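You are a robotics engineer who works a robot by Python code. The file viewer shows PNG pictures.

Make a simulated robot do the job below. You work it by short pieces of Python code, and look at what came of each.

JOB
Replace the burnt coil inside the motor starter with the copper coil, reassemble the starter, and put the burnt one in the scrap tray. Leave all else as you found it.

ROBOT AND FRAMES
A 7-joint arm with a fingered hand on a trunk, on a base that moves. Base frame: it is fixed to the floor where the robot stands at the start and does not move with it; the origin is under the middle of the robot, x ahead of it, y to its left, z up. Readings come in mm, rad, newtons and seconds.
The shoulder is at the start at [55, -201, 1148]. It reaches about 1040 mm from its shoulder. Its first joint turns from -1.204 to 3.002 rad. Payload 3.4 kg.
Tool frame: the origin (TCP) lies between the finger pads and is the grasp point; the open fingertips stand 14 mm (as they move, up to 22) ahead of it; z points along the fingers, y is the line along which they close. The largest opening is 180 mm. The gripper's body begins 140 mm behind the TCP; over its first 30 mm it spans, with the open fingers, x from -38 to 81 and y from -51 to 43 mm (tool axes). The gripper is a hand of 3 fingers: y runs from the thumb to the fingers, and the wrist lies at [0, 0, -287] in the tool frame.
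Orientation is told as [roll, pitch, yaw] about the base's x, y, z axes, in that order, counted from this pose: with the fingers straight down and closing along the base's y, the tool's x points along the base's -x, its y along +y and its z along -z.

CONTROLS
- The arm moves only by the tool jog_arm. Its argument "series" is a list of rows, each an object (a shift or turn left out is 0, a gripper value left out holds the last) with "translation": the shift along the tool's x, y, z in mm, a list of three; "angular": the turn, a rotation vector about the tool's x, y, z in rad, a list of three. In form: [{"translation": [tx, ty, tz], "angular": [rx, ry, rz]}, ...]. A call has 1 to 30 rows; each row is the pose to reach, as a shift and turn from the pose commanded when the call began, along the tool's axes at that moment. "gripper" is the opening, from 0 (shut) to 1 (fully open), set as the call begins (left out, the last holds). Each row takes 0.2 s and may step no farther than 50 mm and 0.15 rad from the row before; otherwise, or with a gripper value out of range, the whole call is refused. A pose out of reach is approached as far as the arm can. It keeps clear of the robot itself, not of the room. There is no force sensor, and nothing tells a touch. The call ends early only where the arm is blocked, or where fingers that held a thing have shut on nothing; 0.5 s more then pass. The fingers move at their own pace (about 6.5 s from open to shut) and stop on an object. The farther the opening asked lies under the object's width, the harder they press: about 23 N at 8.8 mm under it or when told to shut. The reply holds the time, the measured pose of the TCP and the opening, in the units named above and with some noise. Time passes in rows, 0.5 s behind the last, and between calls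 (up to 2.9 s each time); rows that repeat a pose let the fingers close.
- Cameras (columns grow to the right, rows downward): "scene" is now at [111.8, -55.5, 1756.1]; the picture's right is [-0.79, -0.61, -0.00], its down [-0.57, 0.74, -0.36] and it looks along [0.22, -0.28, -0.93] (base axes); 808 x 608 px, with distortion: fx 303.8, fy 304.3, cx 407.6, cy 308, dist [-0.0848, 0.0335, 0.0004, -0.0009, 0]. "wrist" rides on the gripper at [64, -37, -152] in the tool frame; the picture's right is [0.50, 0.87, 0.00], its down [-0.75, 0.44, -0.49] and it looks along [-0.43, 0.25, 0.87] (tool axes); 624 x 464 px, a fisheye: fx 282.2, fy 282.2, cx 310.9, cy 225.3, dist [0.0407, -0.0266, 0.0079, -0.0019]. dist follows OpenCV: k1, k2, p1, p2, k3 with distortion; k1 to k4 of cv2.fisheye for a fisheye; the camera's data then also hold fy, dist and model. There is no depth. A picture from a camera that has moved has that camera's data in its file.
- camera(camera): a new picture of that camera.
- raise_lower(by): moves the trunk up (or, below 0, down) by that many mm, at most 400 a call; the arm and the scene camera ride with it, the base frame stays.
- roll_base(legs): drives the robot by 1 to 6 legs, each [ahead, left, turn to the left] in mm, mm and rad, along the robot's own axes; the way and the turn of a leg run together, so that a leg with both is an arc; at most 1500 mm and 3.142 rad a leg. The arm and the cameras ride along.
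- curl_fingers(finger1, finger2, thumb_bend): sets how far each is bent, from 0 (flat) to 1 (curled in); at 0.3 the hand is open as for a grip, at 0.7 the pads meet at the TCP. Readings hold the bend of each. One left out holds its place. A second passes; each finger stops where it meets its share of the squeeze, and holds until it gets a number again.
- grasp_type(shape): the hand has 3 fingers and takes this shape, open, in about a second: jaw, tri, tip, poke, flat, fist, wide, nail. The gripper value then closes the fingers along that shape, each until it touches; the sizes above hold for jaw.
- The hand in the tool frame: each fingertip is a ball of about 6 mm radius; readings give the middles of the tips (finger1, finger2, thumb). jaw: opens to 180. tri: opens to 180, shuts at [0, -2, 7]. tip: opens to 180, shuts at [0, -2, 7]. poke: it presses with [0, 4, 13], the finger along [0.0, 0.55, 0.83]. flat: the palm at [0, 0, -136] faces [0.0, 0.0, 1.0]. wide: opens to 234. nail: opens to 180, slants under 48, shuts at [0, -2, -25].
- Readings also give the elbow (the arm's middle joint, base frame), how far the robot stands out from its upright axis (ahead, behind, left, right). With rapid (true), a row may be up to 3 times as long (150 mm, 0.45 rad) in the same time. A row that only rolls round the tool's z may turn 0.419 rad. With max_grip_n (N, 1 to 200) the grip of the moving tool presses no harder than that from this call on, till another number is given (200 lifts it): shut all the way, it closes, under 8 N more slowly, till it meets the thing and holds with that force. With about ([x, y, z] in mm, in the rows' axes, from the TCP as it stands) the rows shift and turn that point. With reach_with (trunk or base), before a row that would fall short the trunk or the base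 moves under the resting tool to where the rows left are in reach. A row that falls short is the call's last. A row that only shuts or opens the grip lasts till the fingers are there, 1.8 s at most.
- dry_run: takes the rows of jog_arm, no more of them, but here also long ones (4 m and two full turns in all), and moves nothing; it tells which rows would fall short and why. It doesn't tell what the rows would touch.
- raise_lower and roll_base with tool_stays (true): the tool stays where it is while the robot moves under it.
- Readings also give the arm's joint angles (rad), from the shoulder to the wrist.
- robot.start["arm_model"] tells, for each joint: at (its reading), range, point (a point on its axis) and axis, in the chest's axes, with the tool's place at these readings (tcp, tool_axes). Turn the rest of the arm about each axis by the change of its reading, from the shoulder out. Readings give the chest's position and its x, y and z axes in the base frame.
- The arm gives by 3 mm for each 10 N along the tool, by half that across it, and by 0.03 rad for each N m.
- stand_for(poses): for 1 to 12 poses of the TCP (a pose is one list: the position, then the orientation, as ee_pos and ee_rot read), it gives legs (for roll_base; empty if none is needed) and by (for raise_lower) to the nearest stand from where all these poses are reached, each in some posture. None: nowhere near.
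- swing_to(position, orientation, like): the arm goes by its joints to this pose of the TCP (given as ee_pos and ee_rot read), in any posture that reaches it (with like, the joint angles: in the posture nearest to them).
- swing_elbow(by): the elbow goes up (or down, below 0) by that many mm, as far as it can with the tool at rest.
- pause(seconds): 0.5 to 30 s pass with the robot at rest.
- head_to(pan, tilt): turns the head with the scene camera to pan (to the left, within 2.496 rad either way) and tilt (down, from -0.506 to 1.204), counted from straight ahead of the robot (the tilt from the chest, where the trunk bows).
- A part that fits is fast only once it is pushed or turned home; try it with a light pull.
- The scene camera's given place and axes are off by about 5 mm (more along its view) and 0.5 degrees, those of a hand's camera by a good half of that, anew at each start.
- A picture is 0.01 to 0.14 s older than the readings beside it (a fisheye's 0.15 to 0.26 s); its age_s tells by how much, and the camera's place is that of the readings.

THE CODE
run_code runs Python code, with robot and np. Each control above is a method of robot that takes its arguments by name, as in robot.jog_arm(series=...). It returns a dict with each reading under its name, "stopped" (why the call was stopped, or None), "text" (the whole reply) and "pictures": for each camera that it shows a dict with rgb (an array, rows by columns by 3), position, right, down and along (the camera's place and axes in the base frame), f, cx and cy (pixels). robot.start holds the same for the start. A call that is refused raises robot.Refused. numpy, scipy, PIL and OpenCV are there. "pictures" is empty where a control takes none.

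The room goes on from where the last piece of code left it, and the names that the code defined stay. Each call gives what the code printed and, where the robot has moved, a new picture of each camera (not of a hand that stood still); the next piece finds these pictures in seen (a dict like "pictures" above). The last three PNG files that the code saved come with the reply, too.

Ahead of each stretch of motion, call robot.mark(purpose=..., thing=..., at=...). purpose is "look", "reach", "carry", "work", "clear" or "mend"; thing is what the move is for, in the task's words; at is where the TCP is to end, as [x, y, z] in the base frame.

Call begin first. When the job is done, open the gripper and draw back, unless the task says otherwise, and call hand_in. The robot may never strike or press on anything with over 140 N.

Request:
begin()

```text
The code runs in /workdir/runs/start0.
time: 0.0
ee_pos: [375.9, -367.0, 964.2]
ee_rot: [-0.001, 0.001, 0.001]
opening: 179.9
shape: jaw
bend: [0.3, 0.3, 0.3]
fingertips: [[83.1, 48.0, 6.7], [-82.5, 47.8, 7.8], [0.2, -96.5, 6.8]]
joint angles: [0.846, 1.393, -0.333, 2.087, -1.492, 1.988, 2.196]
elbow: [129.1, -578.1, 1110.0]
trunk travel left (down, up): [-257.0, 286.0]
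robot x, y, heading: [-0.6, 0.7, -0.003]
stands out: [470.0, 255.0, 238.0, 662.0]
chest position: [38.1, -5.4, 1150.9]
chest axes: [[0.993, 0.0007, -0.1183], [0.0, 1.0, 0.0058], [0.1183, -0.0057, 0.993]]
head pan, tilt: [-0.915, 1.201]
at 0 s; pictures: scene, wrist
```

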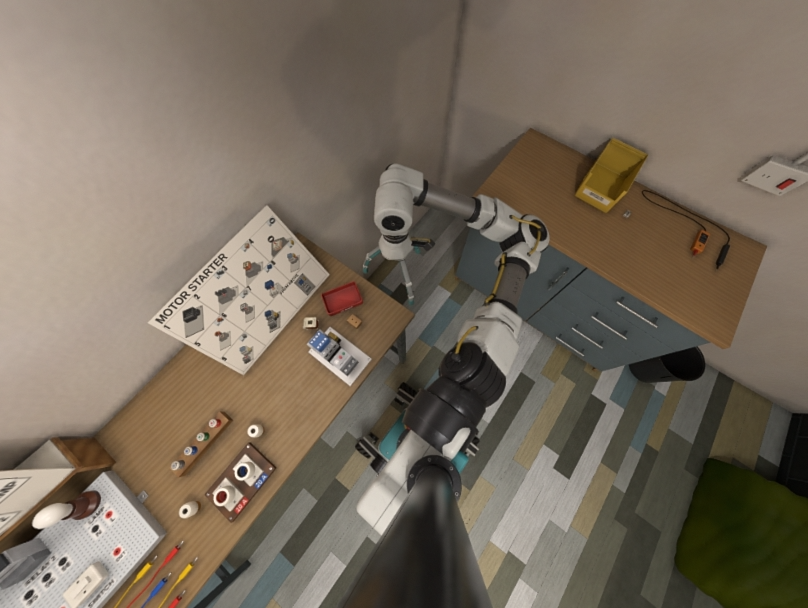

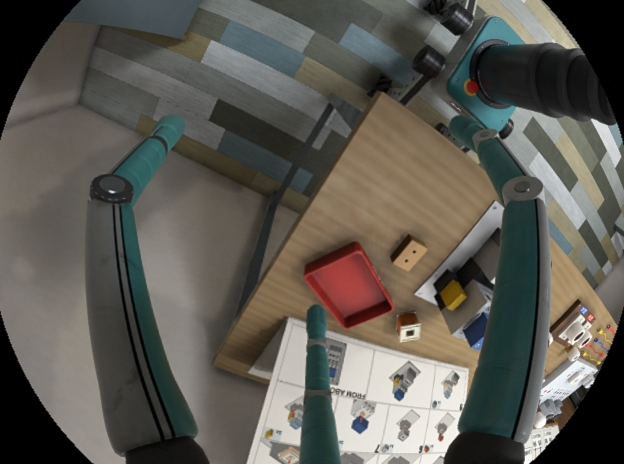

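```python
from PIL import Image
import cv2, json
print(robot.start.keys())
for k,v in robot.start.items():
    if k not in('pictures','text'): print(k,v)
for n,p in robot.start['pictures'].items():
    print(n,{k:v for k,v in p.items() if k!='rgb'})
def crop(p,box,scale,name):
    rgb=p['rgb'] if isinstance(p,dict) else p
    im=Image.fromarray(np.asarray(rgb,dtype=np.uint8)).crop(box)
    im=im.resize((int(im.width*scale),int(im.height*scale)),Image.BICUBIC)
    im.save(name)
S0=robot.start['pictures']
crop(S0['scene'],(140,195,340,385),5,'a.png')
crop(S0['scene'],(280,270,400,400),8,'b.png')
crop(S0['wrist'],(240,190,540,464),3.5,'c.png')
```

```text
dict_keys(['stopped', 'text', 'time', 'ee_pos', 'ee_rot', 'opening', 'shape', 'bend', 'fingertips', 'joint angles', 'elbow', 'trunk travel left (down, up)', 'robot x, y, heading', 'stands out', 'chest position', 'chest axes', 'head pan, tilt', 'pictures', 'arm_model'])
stopped None
time 0.0
ee_pos [375.9, -367.0, 964.2]
ee_rot [-0.001, 0.001, 0.001]
opening 179.9
shape jaw
bend [0.3, 0.3, 0.3]
fingertips [[83.1, 48.0, 6.7], [-82.5, 47.8, 7.8], [0.2, -96.5, 6.8]]
joint angles [0.846, 1.393, -0.333, 2.087, -1.492, 1.988, 2.196]
elbow [129.1, -578.1, 1110.0]
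trunk travel left (down, up) [-257.0, 286.0]
robot x, y, heading [-0.6, 0.7, -0.003]
stands out [470.0, 255.0, 238.0, 662.0]
chest position [38.1, -5.4, 1150.9]
chest axes [[0.993, 0.0007, -0.1183], [0.0, 1.0, 0.0058], [0.1183, -0.0057, 0.993]]
head pan, tilt [-0.915, 1.201]
arm_model {'at': [0.84579, 1.39242, -0.33388, 2.08724, -1.49243, 1.98828, 2.19493], 'range': [[-1.15192, 2.96706], [-0.40143, 2.56563], [-2.56563, 2.56563], [0.03491, 2.51327], [-2.86234, 2.86234], [-2.00713, 2.00713], [-3.00197, 3.00197]], 'point': [[17.1, -119.4, 1.1], [17.1, -194.3, 1.5], [32.4, -308.0, -11.4], [95.9, -571.4, -25.6], [191.6, -536.7, 34.3], [319.4, -352.6, 146.3], [326.0, -353.3, 91.7]], 'axis': [[-0.0007, -1.0, 0.0057], [-0.6614, -0.0038, -0.75], [0.1325, -0.9849, -0.1118], [-0.4808, -0.1624, 0.8617], [0.6883, 0.5389, 0.4856], [-0.5792, 0.8113, -0.0793], [0.1201, -0.0113, -0.9927]], 'slides': [False, False, False, False, False, False, False], 'tcp': [353.9, -355.9, -138.8], 'tool_axes': [[-0.9928, -0.0003, -0.1201], [0.0011, 0.9999, -0.0113], [0.1201, -0.0113, -0.9927]]}
scene {'position': array([ 111.8,  -55.5, 1756.1]), 'right': array([-0.7926, -0.6097, -0.0016]), 'down': array([-0.5691,  0.7408, -0.3567]), 'along': array([ 0.2187, -0.2818, -0.9342]), 'f': 303.8, 'cx': 407.6, 'cy': 308.0, 'fy': 304.3, 'dist': array([-0.0848,  0.0335,  0.0004, -0.0009,  0.    ]), 'model': 'radial', 'age_s': 0.026}
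wrist {'position': array([ 310.5, -405.1, 1117.1]), 'right': array([-5.002e-01,  8.659e-01,  5.000e-04]), 'down': array([0.7546, 0.4355, 0.4908]), 'along': array([ 0.4247,  0.2459, -0.8713]), 'f': 282.2, 'cx': 310.9, 'cy': 225.3, 'fy': 282.2, 'dist': array([ 0.0407, -0.0266,  0.0079, -0.0019]), 'model': 'fisheye', 'age_s': 0.218}
at 0 s; pictures: a.png, b.png, c.png
```

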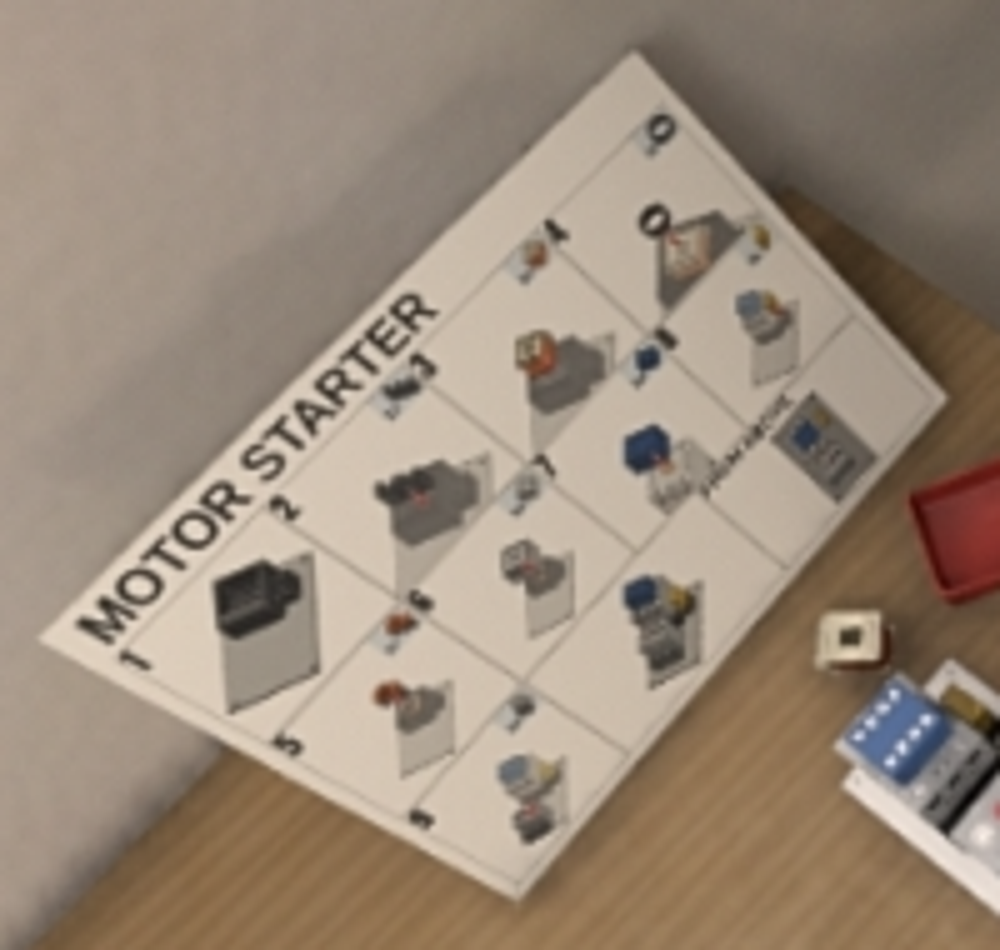

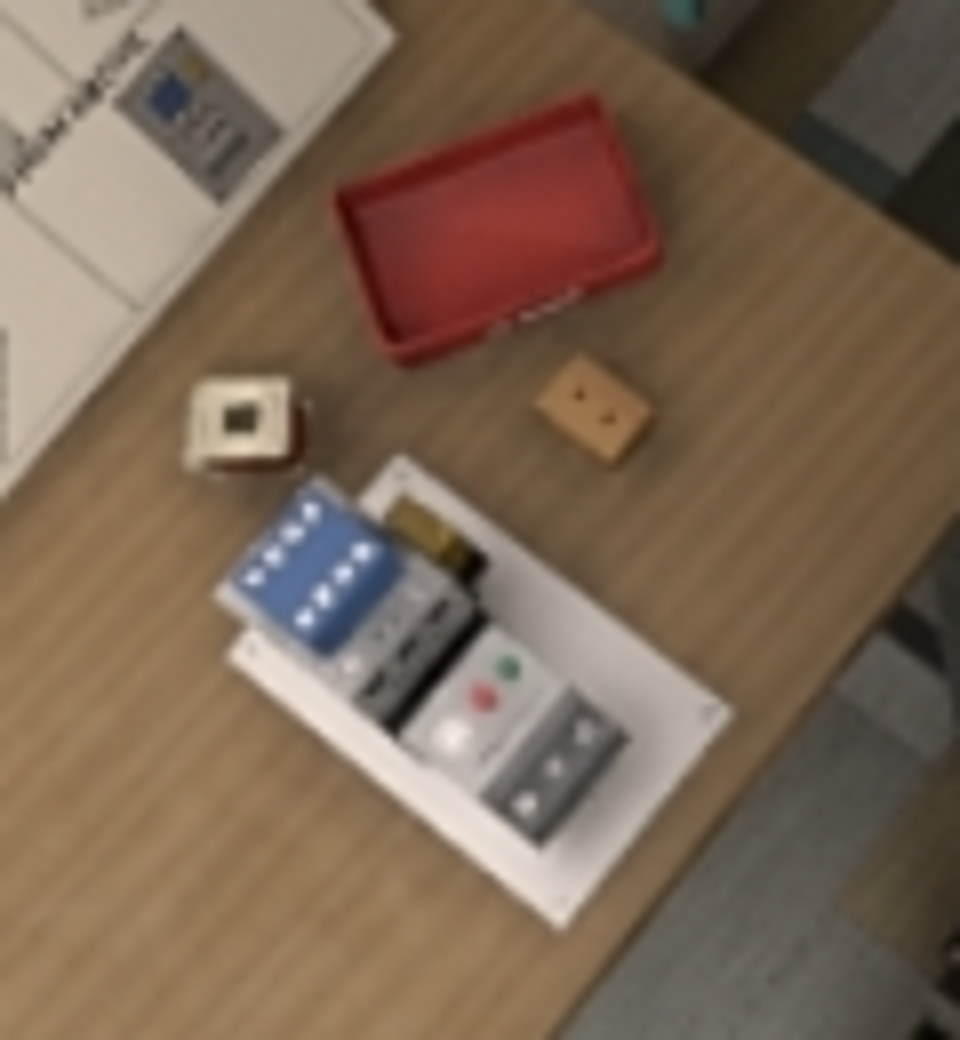

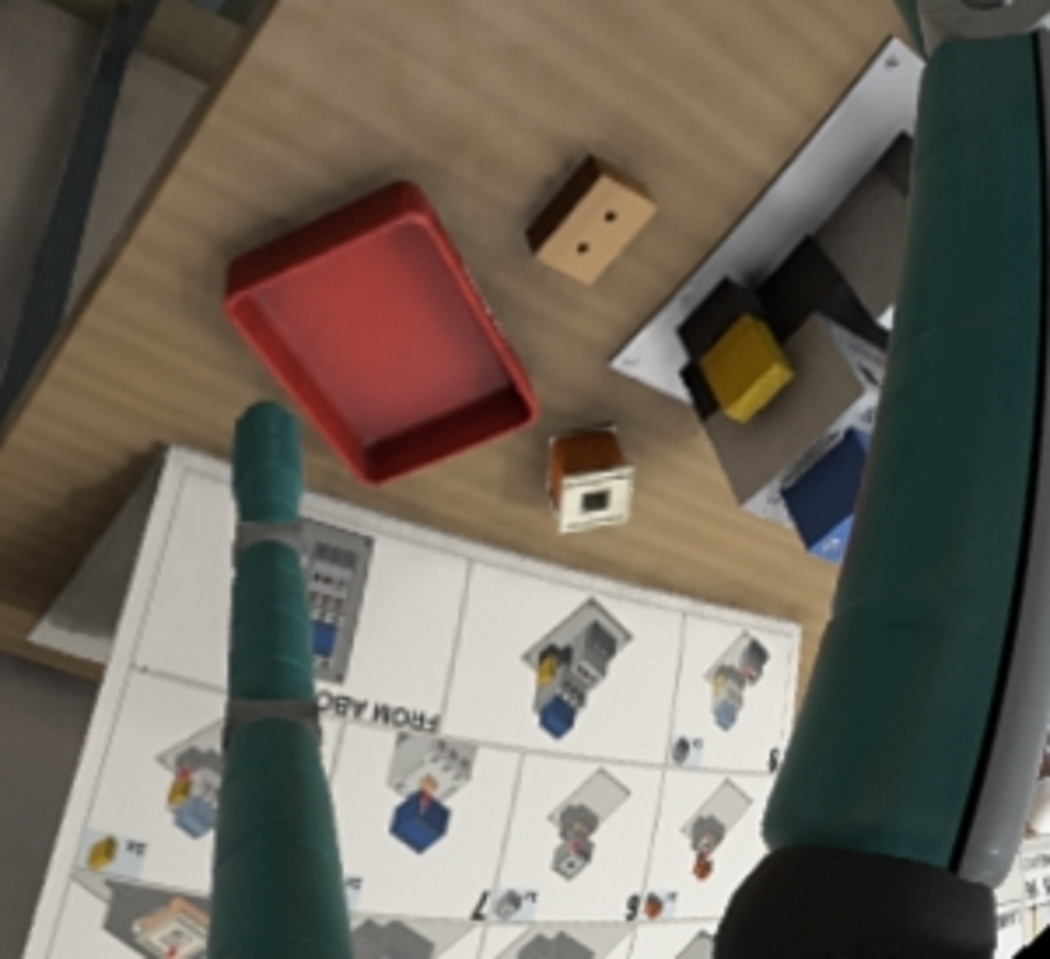

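```python
from scipy.spatial.transform import Rotation as Rot
def Kof(p): return np.array([[p['f'],0,p['cx']],[0,p.get('fy',p['f']),p['cy']],[0,0,1.]])
def Rcam(p):
    R=np.array([p['right'],p['down'],p['along']],float).T
    u,s,vt=np.linalg.svd(R); return u@vt
def ray(p,uv):
    uv=np.array(uv,float).reshape(-1,1,2)
    if p['model']=='fisheye': n=cv2.fisheye.undistortPoints(uv,Kof(p),np.array(p['dist'],float))
    else: n=cv2.undistortPointsIter(uv,Kof(p),np.array(p['dist'],float),None,None,(3,100,1e-9))
    n=n.reshape(-1,2); d=np.c_[n,np.ones(len(n))]@Rcam(p).T
    return d/np.linalg.norm(d,axis=1,keepdims=True)
def onz(p,uv,z):
    d=ray(p,uv); o=np.array(p['position'],float)
    r=o+d*((z-o[2])/d[:,2])[:,None]
    return r[0] if len(r)==1 else r
def proj(p,X):
    X=np.array(X,float).reshape(-1,3); c=(X-np.array(p['position']))@Rcam(p)
    k=np.array(p['dist'],float)
    if p['model']=='fisheye':
        r=np.hypot(c[:,0],c[:,1]); th=np.arctan2(r,c[:,2]); td=th*(1+k[0]*th**2+k[1]*th**4+k[2]*th**6+k[3]*th**8)
        s=td/np.maximum(r,1e-9); x=c[:,0]*s;y=c[:,1]*s
    else:
        a=c[:,0]/c[:,2];b=c[:,1]/c[:,2];r2=a*a+b*b;q=1+k[0]*r2+k[1]*r2*r2+k[4]*r2**3
        x=a*q+2*k[2]*a*b+k[3]*(r2+2*a*a); y=b*q+k[2]*(r2+2*b*b)+2*k[3]*a*b
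    return np.c_[p['f']*x+p['cx'],p.get('fy',p['f'])*y+p['cy']]
def tri(obs):
    A=np.zeros((3,3));b=np.zeros(3);L=[]
    for p,uv in obs:
        d=ray(p,uv)[0];o=np.array(p['position'],float);M=np.eye(3)-np.outer(d,d);A+=M;b+=M@o;L.append((M,o))
    X=np.linalg.solve(A,b)
    return X,[round(float(np.linalg.norm(M@(X-o))),2) for M,o in L]
def snap(cam,n=6):
    ps=[robot.camera(camera=cam)['pictures'][cam] for _ in range(n)]
    p=dict(ps[-1]); p['rgb']=np.clip(np.mean([q['rgb'].astype(float) for q in ps],0)+.5,0,255).astype(np.uint8)
    for k in('position','right','down','along'): p[k]=np.mean([q[k] for q in ps],0)
    p['all']=ps
    return p
def plane_view(p,o,ex,ey,w,h,res,name=None):
    o=np.array(o,float);ex=np.array(ex,float);ey=np.array(ey,float)
    W=int(w*res);H=int(h*res)
    u,v=np.meshgrid(np.arange(W)/res,np.arange(H)/res)
    X=o+u.reshape(-1,1)*ex+v.reshape(-1,1)*ey
    uv=proj(p,X).astype(np.float32)
    im=cv2.remap(p['rgb'],uv[:,0].reshape(H,W),uv[:,1].reshape(H,W),cv2.INTER_CUBIC)
    if name: Image.fromarray(im).save(name)
    return im
s0=snap('scene',6); w0=snap('wrist',6)
print([q['position'] for q in s0['all']]); print([q['position'] for q in w0['all']])
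sb=lambda x,y:(280+x/8-.5,270+y/8-.5)
wc=lambda x,y:(240+x/3.5-.5,190+y/3.5-.5)
for n,a,b in [('hole1',sb(579,394),wc(583,247)),('hole2',sb(609,417),wc(609,216)),('coil',sb(241,418),wc(595,500)),('plate c1',sb(400,453),wc(611,362)),('plate c2',sb(735,712),wc(893,38)),('poster br',sb(398,36),wc(170,447)),('poster bl',(140+519/5-.5,195+900/5-.5),wc(800,625))]:
    print(n,tri([(s0,a),(w0,b)]))
print(robot.camera(camera='scene')['text'])
```

```text
[array([ 111.8,  -55.5, 1756.1]), array([ 111.8,  -55.5, 1756.1]), array([ 111.8,  -55.5, 1756.1]), array([ 111.8,  -55.5, 1756.1]), array([ 111.8,  -55.5, 1756.1]), array([ 111.8,  -55.5, 1756.1])]
[array([ 310.5, -405.1, 1117.1]), array([ 310.5, -405.1, 1117.1]), array([ 310.5, -405.1, 1117.1]), array([ 310.5, -405.1, 1117.1]), array([ 310.5, -405.1, 1117.1]), array([ 310.5, -405.1, 1117.1])]
hole1 (array([ 438.30528474, -193.93334259,  837.08982813]), [7.31, 7.31])
hole2 (array([ 422.48556627, -194.27000379,  837.28089195]), [7.17, 7.17])
coil (array([ 535.85718685, -101.63977453,  849.35311219]), [5.51, 5.51])
plate c1 (array([ 484.06169841, -132.22960761,  824.61787441]), [7.03, 7.03])
plate c2 (array([ 308.55001967, -136.83241186,  830.30086087]), [7.14, 7.14])
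poster br (array([ 620.66926517, -270.42480489,  817.94049481]), [3.83, 3.83])
poster bl (array([590.91649881, 147.46076147, 832.53421298]), [4.1, 4.1])
taken
at 0 s; pictures: none, as the robot has not moved
```

```python
def quad_view(p,corners,W,H,name=None,pad=0):
    # corners px: tl,tr,br,bl  (homography in undistorted rays)
    d=ray(p,corners)@Rcam(p); n=(d[:,:2]/d[:,2:]).astype(np.float32)
    Hm=cv2.getPerspectiveTransform(np.float32([[pad,pad],[W-pad,pad],[W-pad,H-pad],[pad,H-pad]]),n)
    u,v=np.meshgrid(np.arange(W),np.arange(H)); q=np.c_[u.ravel(),v.ravel(),np.ones(W*H)]@Hm.T
    q=q/q[:,2:]
    uv=proj(p,np.array(p['position'])+100*q@Rcam(p).T).astype(np.float32)
    im=cv2.remap(p['rgb'],uv[:,0].reshape(H,W),uv[:,1].reshape(H,W),cv2.INTER_LANCZOS4)
    if name: Image.fromarray(im).save(name)
    return im
sa=lambda x,y:(140+x/5-.5,195+y/5-.5)
quad_view(s0,[sa(38,637),sa(636,50),sa(947,397),sa(519,900)],1400,1000,'a.png',10)
R0=np.diag([-1.,1,-1])
def Rtool(rpy): return Rot.from_euler('xyz',rpy).as_matrix()@R0
def rpy_of(R): return Rot.from_matrix(R@R0.T).as_euler('xyz')
st=robot.start
tips=np.array(st['ee_pos'])+np.array(st['fingertips'])@Rtool(st['ee_rot']).T
def overlay(p,X,box,scale,name,lines=None,r=3):
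    im=Image.fromarray(p['rgb']).crop(box); im=np.array(im.resize((int(im.width*scale),int(im.height*scale)),Image.BICUBIC))
    f=lambda X:((proj(p,X)+.5-np.array(box[:2]))*scale-.5)
    if X is not None and len(X):
        for u in f(X): cv2.circle(im,(int(round(u[0])),int(round(u[1]))),r,(255,0,255),-1)
    for L in (lines or []):
        cv2.polylines(im,[np.round(f(L)).astype(np.int32)],False,(0,255,0),1,cv2.LINE_AA)
    if name: Image.fromarray(im).save(name)
    return im
overlay(s0,tips,(340,220,450,320),8,'b.png')
overlay(w0,tips,(100,80,540,360),3,'c.png')
print(proj(s0,tips),proj(w0,tips))
```

```text
[[414.16549987 303.25862449]
 [369.54309719 271.72742561]
 [421.0433491  252.65857042]] [[448.85393406 135.43108238]
 [311.40341237 311.1420573 ]
 [172.76423611 134.94124614]]
at 0 s; pictures: a.png, b.png, c.png
```

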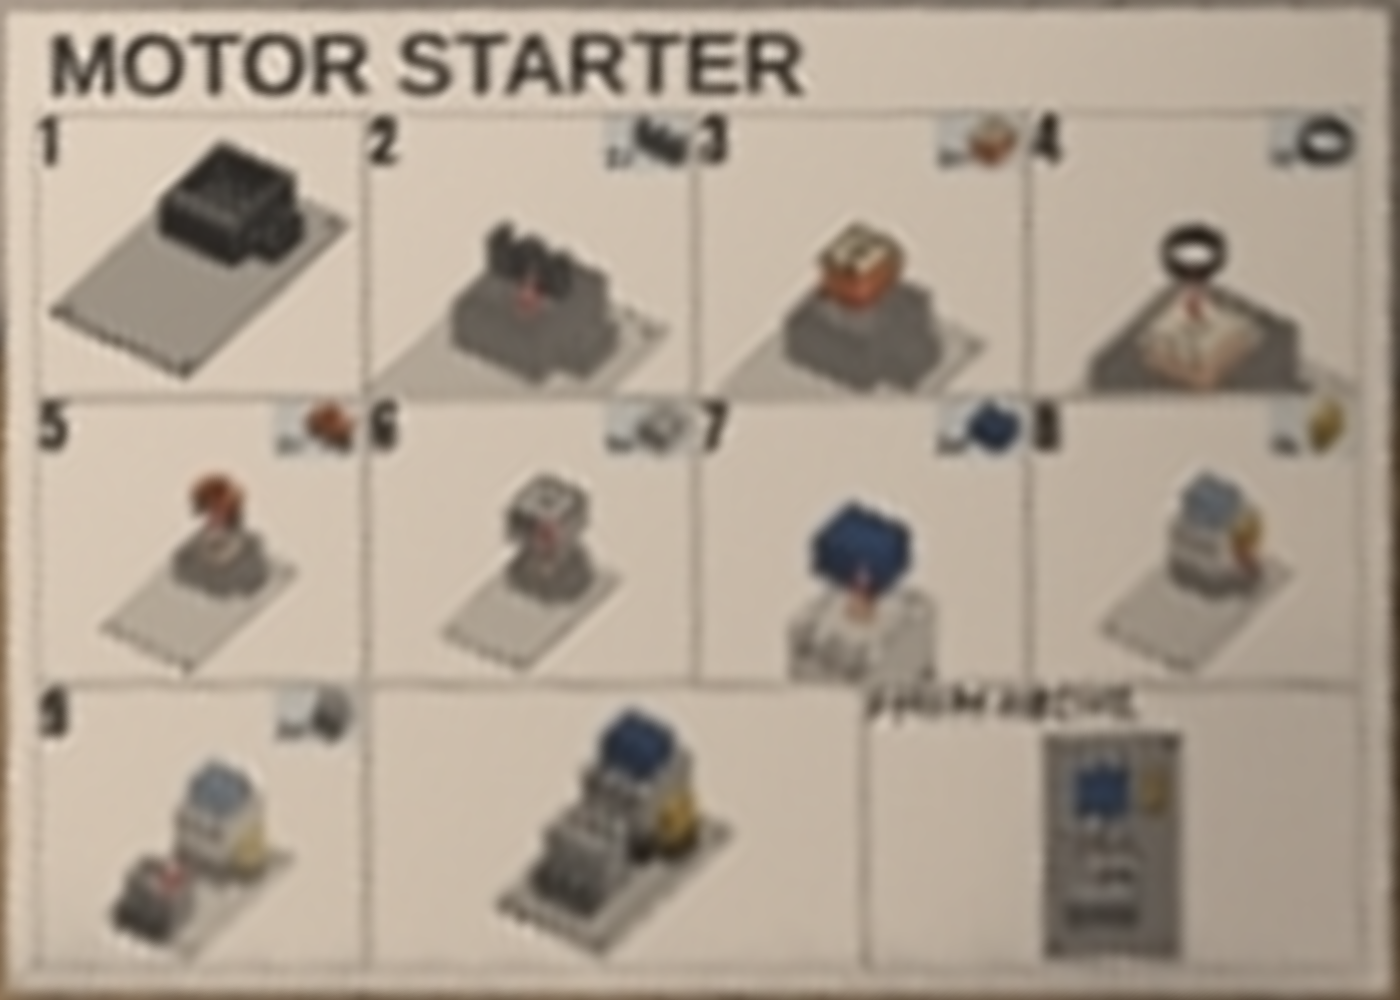

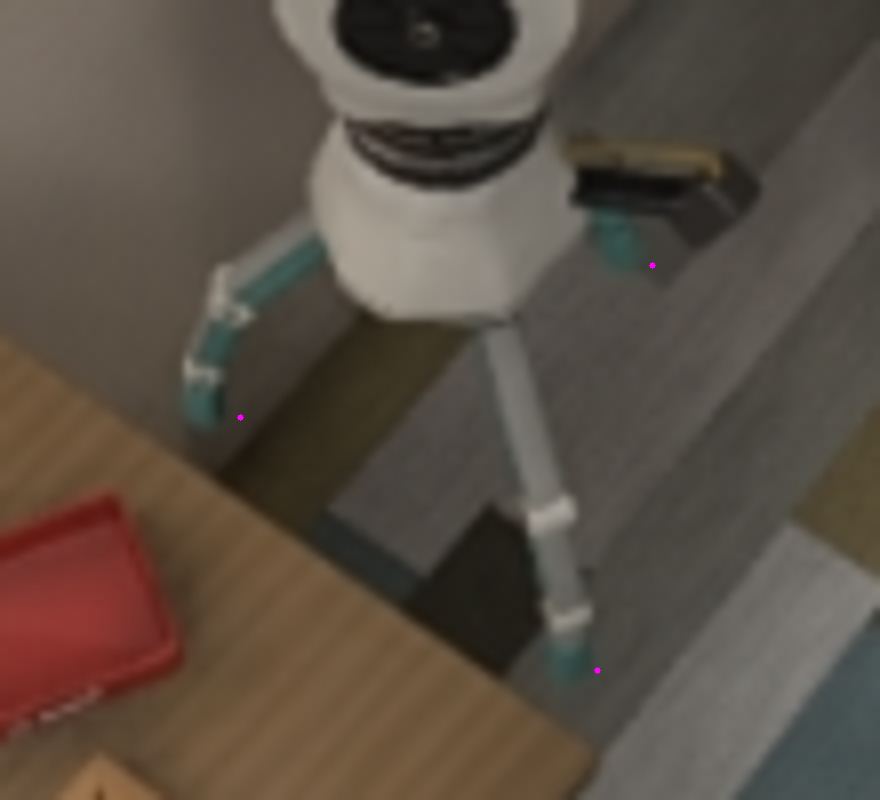

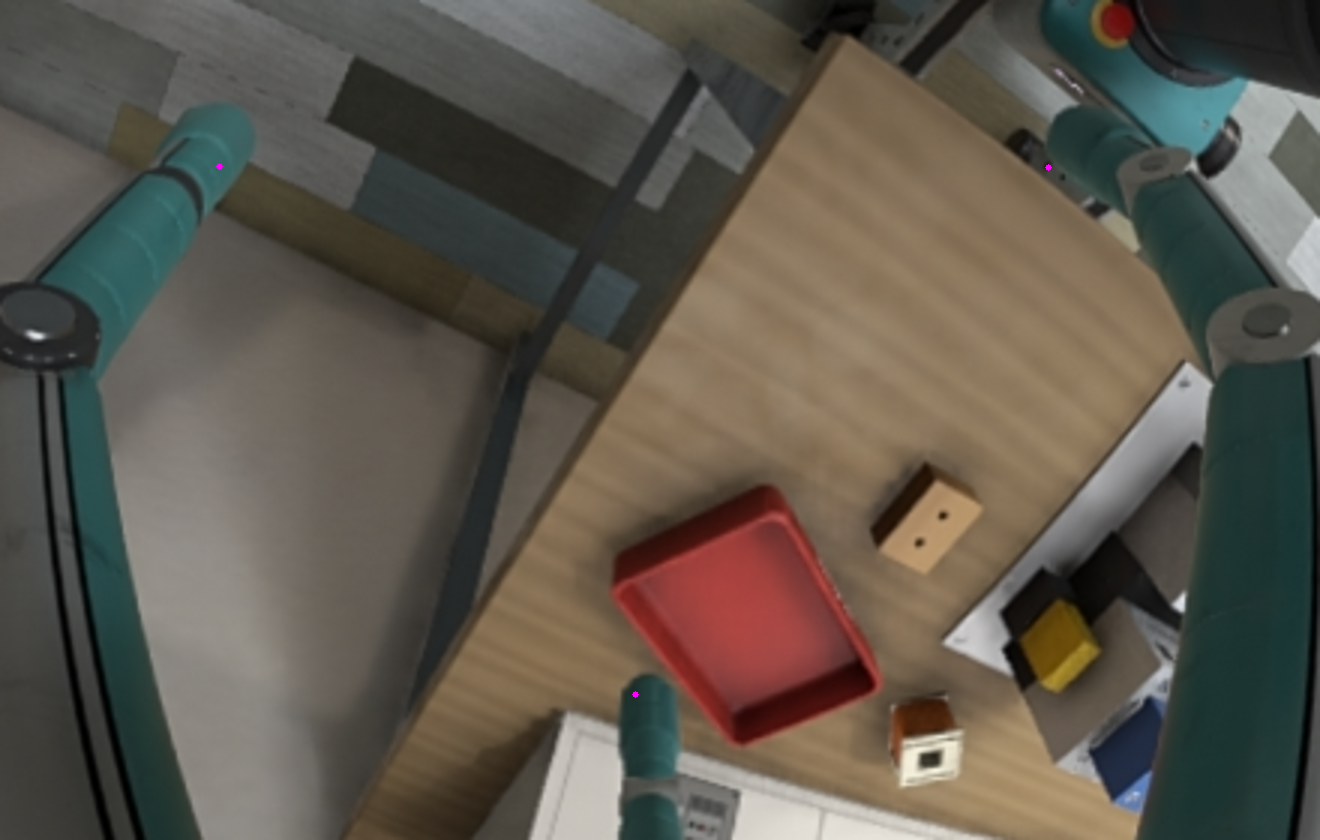

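```python
def top(p,z,x0,x1,y0,y1,res,name=None,grid=None):
    # up = +x, left = +y
    im=plane_view(p,[x1,y1,z],[0,-1,0],[-1,0,0],y1-y0,x1-x0,res).copy()
    if grid:
        ov=im.copy()
        for x in np.arange(np.ceil(x0/grid)*grid,x1,grid):
            v=int(round((x1-x)*res)); cv2.line(ov,(0,v),(im.shape[1],v),(0,255,255),1)
        for y in np.arange(np.ceil(y0/grid)*grid,y1,grid):
            u=int(round((y1-y)*res)); cv2.line(ov,(u,0),(u,im.shape[0]),(0,255,255),1)
        im=cv2.addWeighted(ov,.25,im,.75,0)
        for x in np.arange(np.ceil(x0/grid)*grid,x1,grid):
            cv2.putText(im,str(int(x)),(2,int((x1-x)*res)-2),0,.4,(255,255,0),1)
        for y in np.arange(np.ceil(y0/grid)*grid,y1,grid):
            cv2.putText(im,str(int(y)),(int((y1-y)*res)+2,12),0,.4,(255,255,0),1)
    if name: Image.fromarray(im).save(name)
    return im
top(s0,820,200,800,-450,450,1.6,'a.png',50)
def virt(p,target,fov,size,name=None,up=(0,0,1),aspect=1.):
    o=np.array(p['position'],float); a=np.array(target,float)-o; D=np.linalg.norm(a); a/=D
    r=np.cross(a,up); r/=np.linalg.norm(r); d=np.cross(a,r)
    w=fov; h=fov/aspect
    return plane_view(p,np.array(target)-r*w/2-d*h/2,r,d,w,h,size/w,name)
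virt(w0,[670,-100,900],480,1400,'b.png',aspect=1.4)
virt(w0,[450,-110,860],260,1200,'c.png',aspect=1.3)
```

```text
at 0 s; pictures: a.png, b.png, c.png
```

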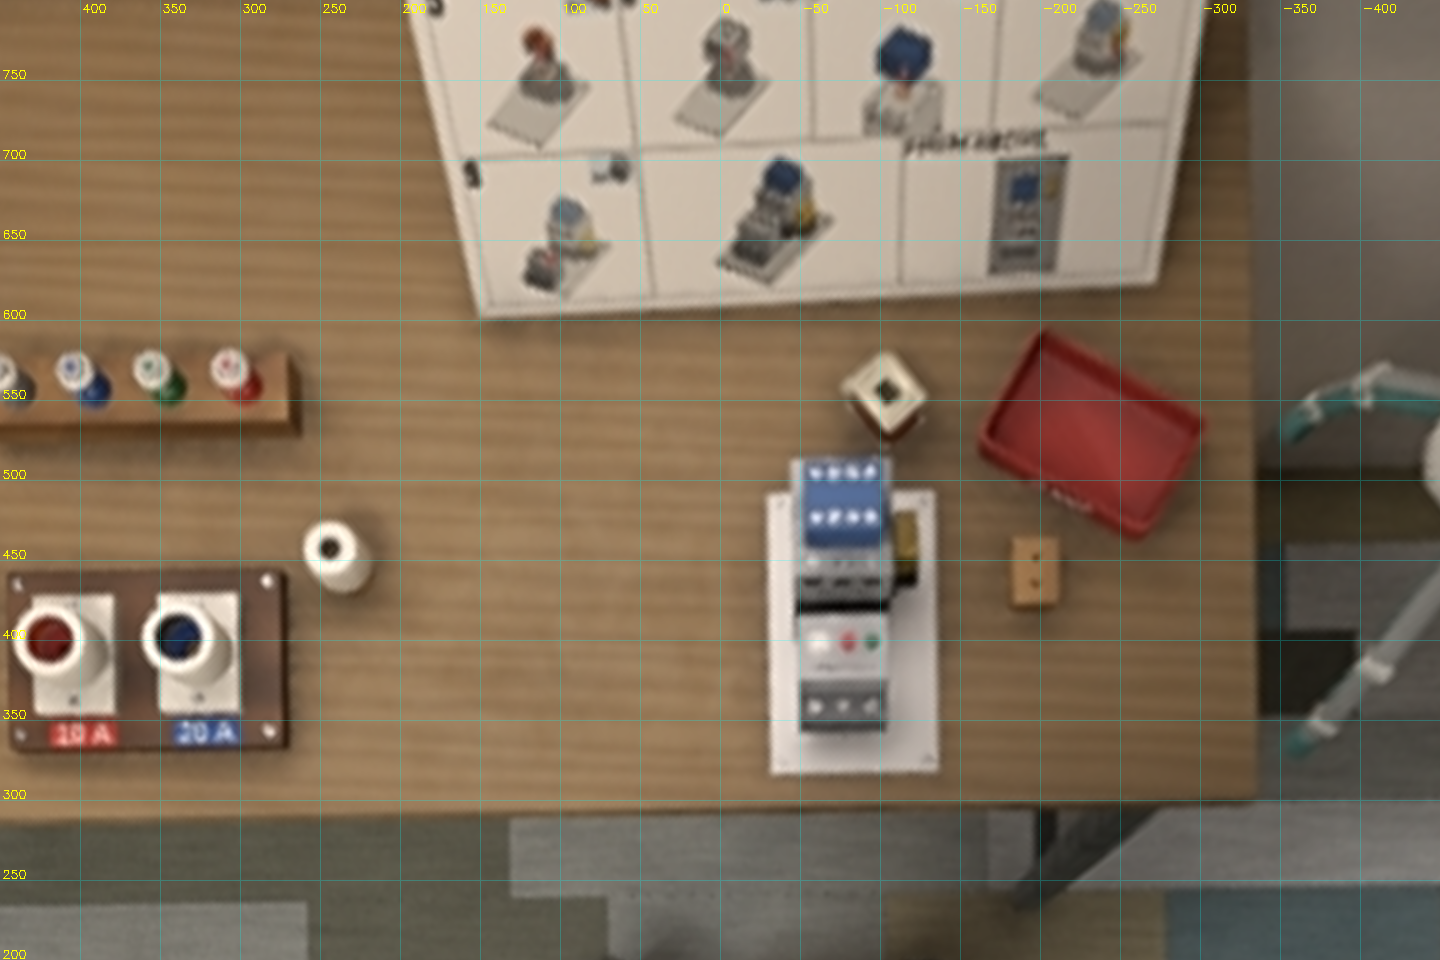

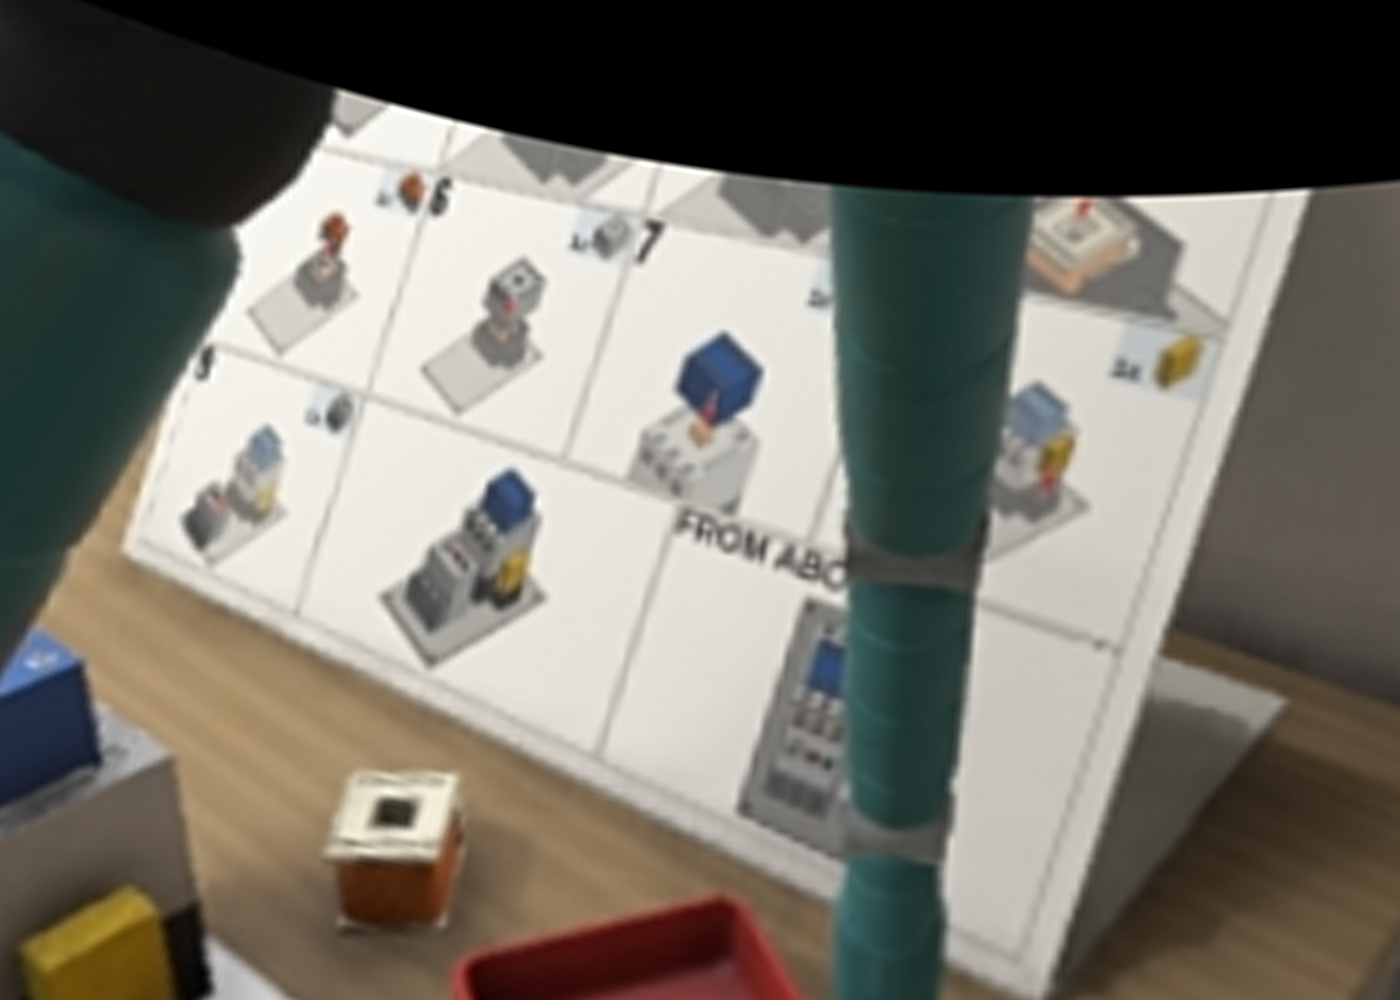

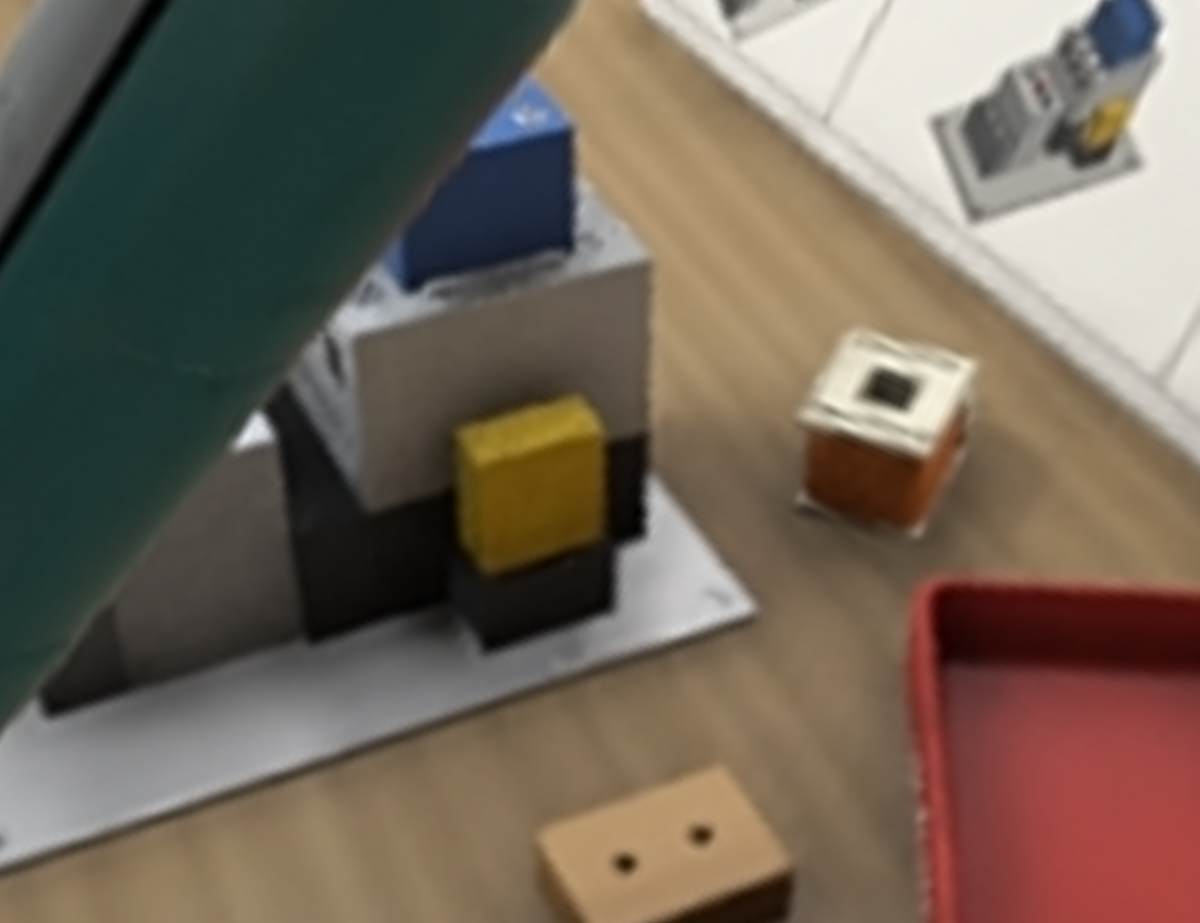

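```python
from scipy.spatial.transform import Slerp
CMD={'p':np.array([375.9,-367.0,964.2]),'R':Rtool([0,0,0])}
def Ryaw(y): return Rtool([0,0,y])
def row_of(p,R):
    t=CMD['R'].T@(np.array(p,float)-CMD['p']); a=Rot.from_matrix(CMD['R'].T@R).as_rotvec()
    return {'translation':[float(x) for x in t],'angular':[float(x) for x in a]}
def dry(poses):
    r=robot.dry_run(series=[row_of(p,Ryaw(y)) for p,y in poses]); print(r['text']); return r
dry([([400,-250,1010],0),([440,-85,1010],0),([440,-85,925],0),([440,-85,1000],0),([440,100,1000],0),([440,100,830],0)])
dry([([400,-250,1010],0),([540,-100,1000],0.7),([540,-100,840],0.7)])
dry([([400,-250,1010],0),([540,-100,1000],-0.85),([540,-100,840],-0.85)])
print(robot.stand_for(poses=[[440,-85,1020,0,0,0],[440,-85,840,0,0,0],[400,120,825,0,0,0],[540,-100,840,0,0,0.7],[540,-100,840,0,0,-0.85],[520,-240,850,0,0,0]])['text'])
AM=robot.start['arm_model']
def fk(q):
    T=np.eye(4)
    for i in range(7):
        ax=np.array(AM['axis'][i]);ax=ax/np.linalg.norm(ax);pt=np.array(AM['point'][i]);R=Rot.from_rotvec(ax*(q[i]-AM['at'][i])).as_matrix()
        Ti=np.eye(4);Ti[:3,:3]=R;Ti[:3,3]=pt-R@pt;T=T@Ti
        if i==2: el=T[:3,:3]@np.array(AM['point'][3])+T[:3,3]
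    return T[:3,:3]@np.array(AM['tcp'])+T[:3,3],T[:3,:3]@np.array(AM['tool_axes']).T,el
from scipy.optimize import least_squares
Cp=np.array(st['chest position']);CR=np.array(st['chest axes']).T
rg=np.array(AM['range'])
def ik(p,R,dz,q0):
    def f(q):
        a,b,e=fk(q); a=CR@a+Cp+[0,0,dz]; b=CR@b
        return np.r_[a-p,300*Rot.from_matrix(b@R.T).as_rotvec(),0.5*(q-q0)]
    s=least_squares(f,q0,bounds=(rg[:,0],rg[:,1])); return s.x,np.linalg.norm(s.fun[:6]),CR@fk(s.x)[2]+Cp+[0,0,dz]
np.set_printoptions(precision=3,suppress=True,linewidth=160)
for dz in(0,100,200):
    print(dz)
    for p,y in [([440,-85,1020],0),([440,-85,850],0),([400,120,825],0),([540,-100,840],.7),([540,-100,840],-.85)]:
        print(p,y,*ik(np.array(p,float),Ryaw(y),dz,np.array(AM['at'])))
```

```text
every row is in reach
fingertips at the last pose, as now bent (base frame): [[355.0, 149.0, 825.0], [521.0, 149.0, 825.0], [438.0, 5.0, 825.0]]
every row is in reach
fingertips at the last pose, as now bent (base frame): [[444.0, -116.0, 835.0], [571.0, -9.0, 835.0], [600.0, -172.0, 835.0]]
would fall short: row 2, 3 (row 2: joint 3, 7 at its end (1 is at the shoulder); short by 11.0 mm and 0.052 rad; another posture of the arm reaches the last pose; with reach_with the robot looks for a place from which the rows are in reach)
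fingertips at the last pose, as now bent (base frame): [[520.0, -5.0, 835.0], [629.0, -129.0, 835.0], [466.0, -162.0, 835.0]]
legs: []
by: 0.0
0
[440, -85, 1020] 0 [ 1.655  0.627 -1.1    1.894 -1.444  2.007  2.86 ] 0.002456839690841232 [ 384.089 -402.204 1153.441]
[440, -85, 850] 0 [ 1.146  0.612 -0.933  1.999 -1.874  2.007  2.748] 0.0019378898211737721 [ 347.826 -399.739  995.805]
[400, 120, 825] 0 [ 1.174  0.104 -1.116  1.771 -2.038  2.007  3.002] 4.710487707603979 [ 398.272 -211.058  972.131]
[540, -100, 840] 0.7 [ 1.173  0.557 -0.891  1.688 -1.989  1.974  1.765] 0.0016036122667205108 [ 361.206 -382.029  999.886]
[540, -100, 840] -0.85 [ 1.014  0.509 -0.646  1.622 -2.136  2.007  3.002] 57.16609965190719 [ 341.385 -370.232  953.777]
100
[440, -85, 1020] 0 [ 1.36   0.625 -1.006  1.977 -1.683  2.007  2.823] 0.002213887606817215 [ 371.379 -402.979 1160.363]
[440, -85, 850] 0 [ 0.872  0.587 -0.852  1.973 -2.14   1.953  2.597] 0.0014805288348957652 [ 299.543 -392.812 1020.788]
[400, 120, 825] 0 [ 0.915  0.106 -1.069  1.748 -2.333  1.98   2.842] 0.0020520610684473693 [ 342.417 -212.572  991.305]
[540, -100, 840] 0.7 [ 1.03   0.567 -0.939  1.647 -2.11   1.815  1.706] 0.0015832242471561413 [ 334.873 -384.63  1057.481]
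[540, -100, 840] -0.85 [ 0.782  0.403 -0.537  1.671 -2.418  2.007  3.002] 16.705536678872583 [ 299.491 -335.524  982.666]
200
[440, -85, 1020] 0 [ 1.05   0.601 -0.895  1.998 -1.963  2.007  2.702] 0.0017628147909698277 [ 333.86  -396.615 1168.241]
[440, -85, 850] 0 [ 0.728  0.59  -0.901  1.868 -2.297  1.771  2.501] 0.001466949581969034 [ 263.352 -392.807 1087.387]
[400, 120, 825] 0 [ 0.78   0.131 -1.108  1.633 -2.481  1.805  2.735] 0.0021160914503057507 [ 304.007 -221.276 1054.593]
[540, -100, 840] 0.7 [ 0.912  0.546 -0.986  1.534 -2.218  1.64   1.639] 0.0017110808987048207 [ 312.554 -376.491 1121.861]
[540, -100, 840] -0.85 [ 0.689  0.397 -0.61   1.575 -2.501  1.835  3.002] 0.0024238774445621016 [ 273.696 -331.378 1059.227]
at 0 s; pictures: scene, wrist
```

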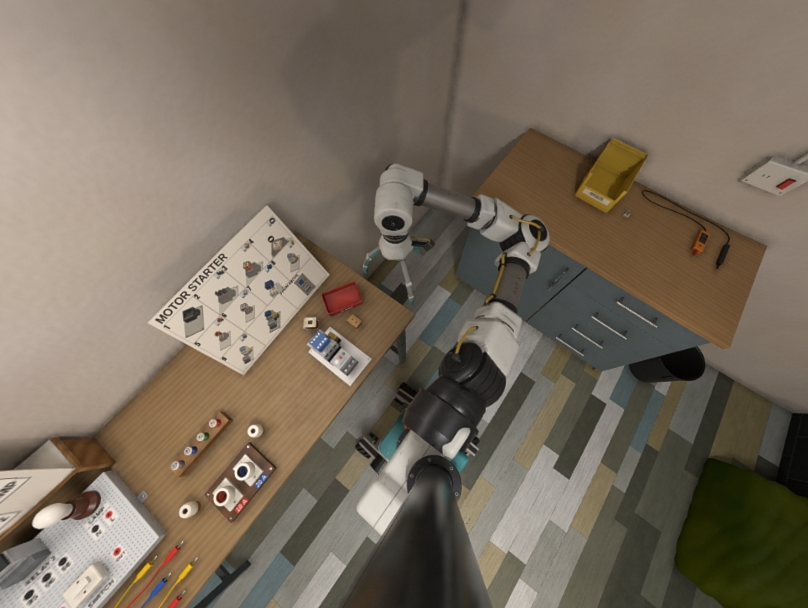

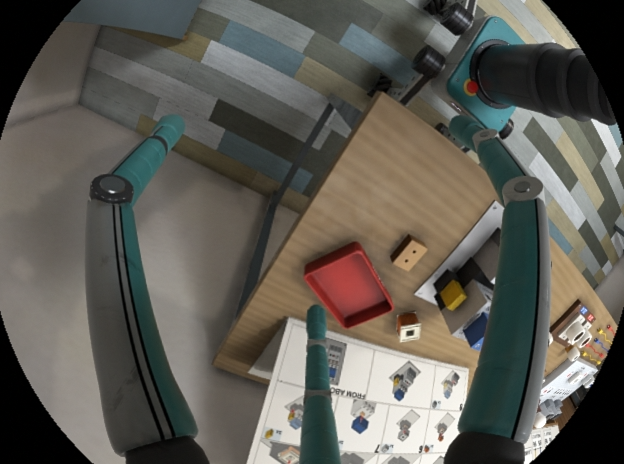

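```python
LOG=[]; W={'w0':w0}; HAND=[(st['bend'],st['fingertips'],st['opening'],'jaw')]
w0['ee']=(np.array(st['ee_pos']),np.array(st['ee_rot'])); w0['tips']=np.array(st['fingertips'])
LAST={'r':st}
def rep(r,show=True):
    LAST['r']=r; LOG.append((CMD['p'].copy(),CMD['R'].copy(),{k:v for k,v in r.items() if k!='pictures'}))
    HAND.append((r['bend'],r['fingertips'],r['opening'],r.get('shape')))
    if show:
        print('t',r['time'],'stopped:',r['stopped'],'| cmd',CMD['p'],rpy_of(CMD['R']),'| ee',r['ee_pos'],r['ee_rot'])
        print('   open',r['opening'],'bend',r['bend'],'tips',r['fingertips'],'q',r['joint angles'],'trunk',r['trunk travel left (down, up)'])
        extra=[l for l in r['text'].split('\n') if l.split(':')[0] not in r]
        if extra: print('   text:',extra)
    return r
def plan(way,vmax=40,wmax=0.25,blend=0,end_v=None,acc=14):
    # way: list of (pos, yaw or R); returns poses per row
    P=[CMD['p'].copy()]+[np.array(p,float) for p,_ in way]
    Rs=[CMD['R']]+[(Ryaw(y) if np.isscalar(y) else y) for _,y in way]
    rots=Rot.from_matrix(np.array(Rs))
    seg=[max(np.linalg.norm(P[i+1]-P[i]),(rots[i].inv()*rots[i+1]).magnitude()*vmax/wmax,1e-3) for i in range(len(P)-1)]
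    s=np.r_[0,np.cumsum(seg)]; L=s[-1]; sl=Slerp(s,rots); P=np.array(P)
    def lin(u): return np.array([np.interp(u,s,P[:,k]) for k in range(3)])
    def pos(u):
        for i in range(1,len(s)-1):
            b=min(blend,seg[i-1]/2,seg[i]/2)
            if b>0 and abs(u-s[i])<b:
                t=(u-s[i]+b)/(2*b); return (1-t)**2*lin(s[i]-b)+2*t*(1-t)*P[i]+t*t*lin(s[i]+b)
        return lin(u)
    n=1
    while True:
        k=np.arange(n); v=np.minimum(np.minimum(acc*(k+.6),(end_v or acc)*(n-k-.4)),vmax)
        if v.sum()>=L: break
        n+=1
    us=np.minimum(np.cumsum(v)*L/v.sum(),L)
    return [(pos(u),sl(u).as_matrix()) for u in us]
def run(poses,show=True,**kw):
    rows=[row_of(p,R) for p,R in poses]
    assert len(rows)<=30,len(rows)
    r=robot.jog_arm(series=rows,**kw)
    CMD['p']=np.array(poses[-1][0],float);CMD['R']=poses[-1][1]
    if r['stopped']:
        print('STOPPED',r['text']); CMD['p']=np.array(r['ee_pos'],float);CMD['R']=Rtool(r['ee_rot'])
    return rep(r,show)
def go(way,vmax=40,wmax=0.25,blend=0,end_v=None,acc=14,**kw):
    return run(plan(way,vmax,wmax,blend,end_v,acc),**kw)
def wsnap(name,n=6):
    p=snap('wrist',n); r=LAST['r']; p['ee']=(np.array(r['ee_pos']),np.array(r['ee_rot'])); p['tips']=np.array(r['fingertips']); p['cmd']=(CMD['p'].copy(),CMD['R'].copy()); p.pop('all'); W[name]=p; return p
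robot.mark(purpose='reach',thing='blue block on the motor starter',at=[440,-170,1010])
r=robot.raise_lower(by=120)
CMD['p']=np.array(r['ee_pos'],float); CMD['R']=Rtool(r['ee_rot'])
rep(r)
p=wsnap('w1'); print(p['position'],p['right'],p['along'])
r=go([([440,-170,1010],0.6)],wmax=0.14,gripper=0.7)
p=wsnap('w2'); print(p['position'],p['right'],p['along'])
virt(p,[440,-90,870],260,1300,'a.png',aspect=1.2,up=(1,0,0))
```

```text
t 2.0 stopped: None | cmd [ 373.9 -367.8 1084.6] [-0.004  0.     0.001] | ee [373.9, -367.8, 1084.6] [-0.004, 0.0, 0.001]
   open 179.9 bend [0.3, 0.3, 0.3] tips [[83.1, 48.0, 6.7], [-82.5, 47.8, 7.8], [0.2, -96.5, 6.8]] q [0.878, 1.316, -0.45, 2.016, -1.555, 2.023, 2.175] trunk [-377.0, 166.0]
[ 311.  -402.9 1237.3] [-0.5    0.866 -0.004] [ 0.427  0.243 -0.871]
t 5.0 stopped: None | cmd [ 440. -170. 1010.] [0.  0.  0.6] | ee [439.6, -168.9, 1011.8] [-0.001, -0.007, 0.6]
   open 126.9 bend [0.42, 0.42, 0.42] tips [[59.0, 35.0, 7.6], [-60.3, 33.3, 7.8], [0.3, -69.1, 8.0]] q [1.389, 0.89, -1.227, 1.96, -1.63, 1.785, 2.012] trunk [-377.0, 166.0]
[ 406.8 -234.5 1162.1] [-0.901  0.434 -0.004] [ 0.219  0.447 -0.867]
at 5 s; pictures: scene, wrist, a.png
```

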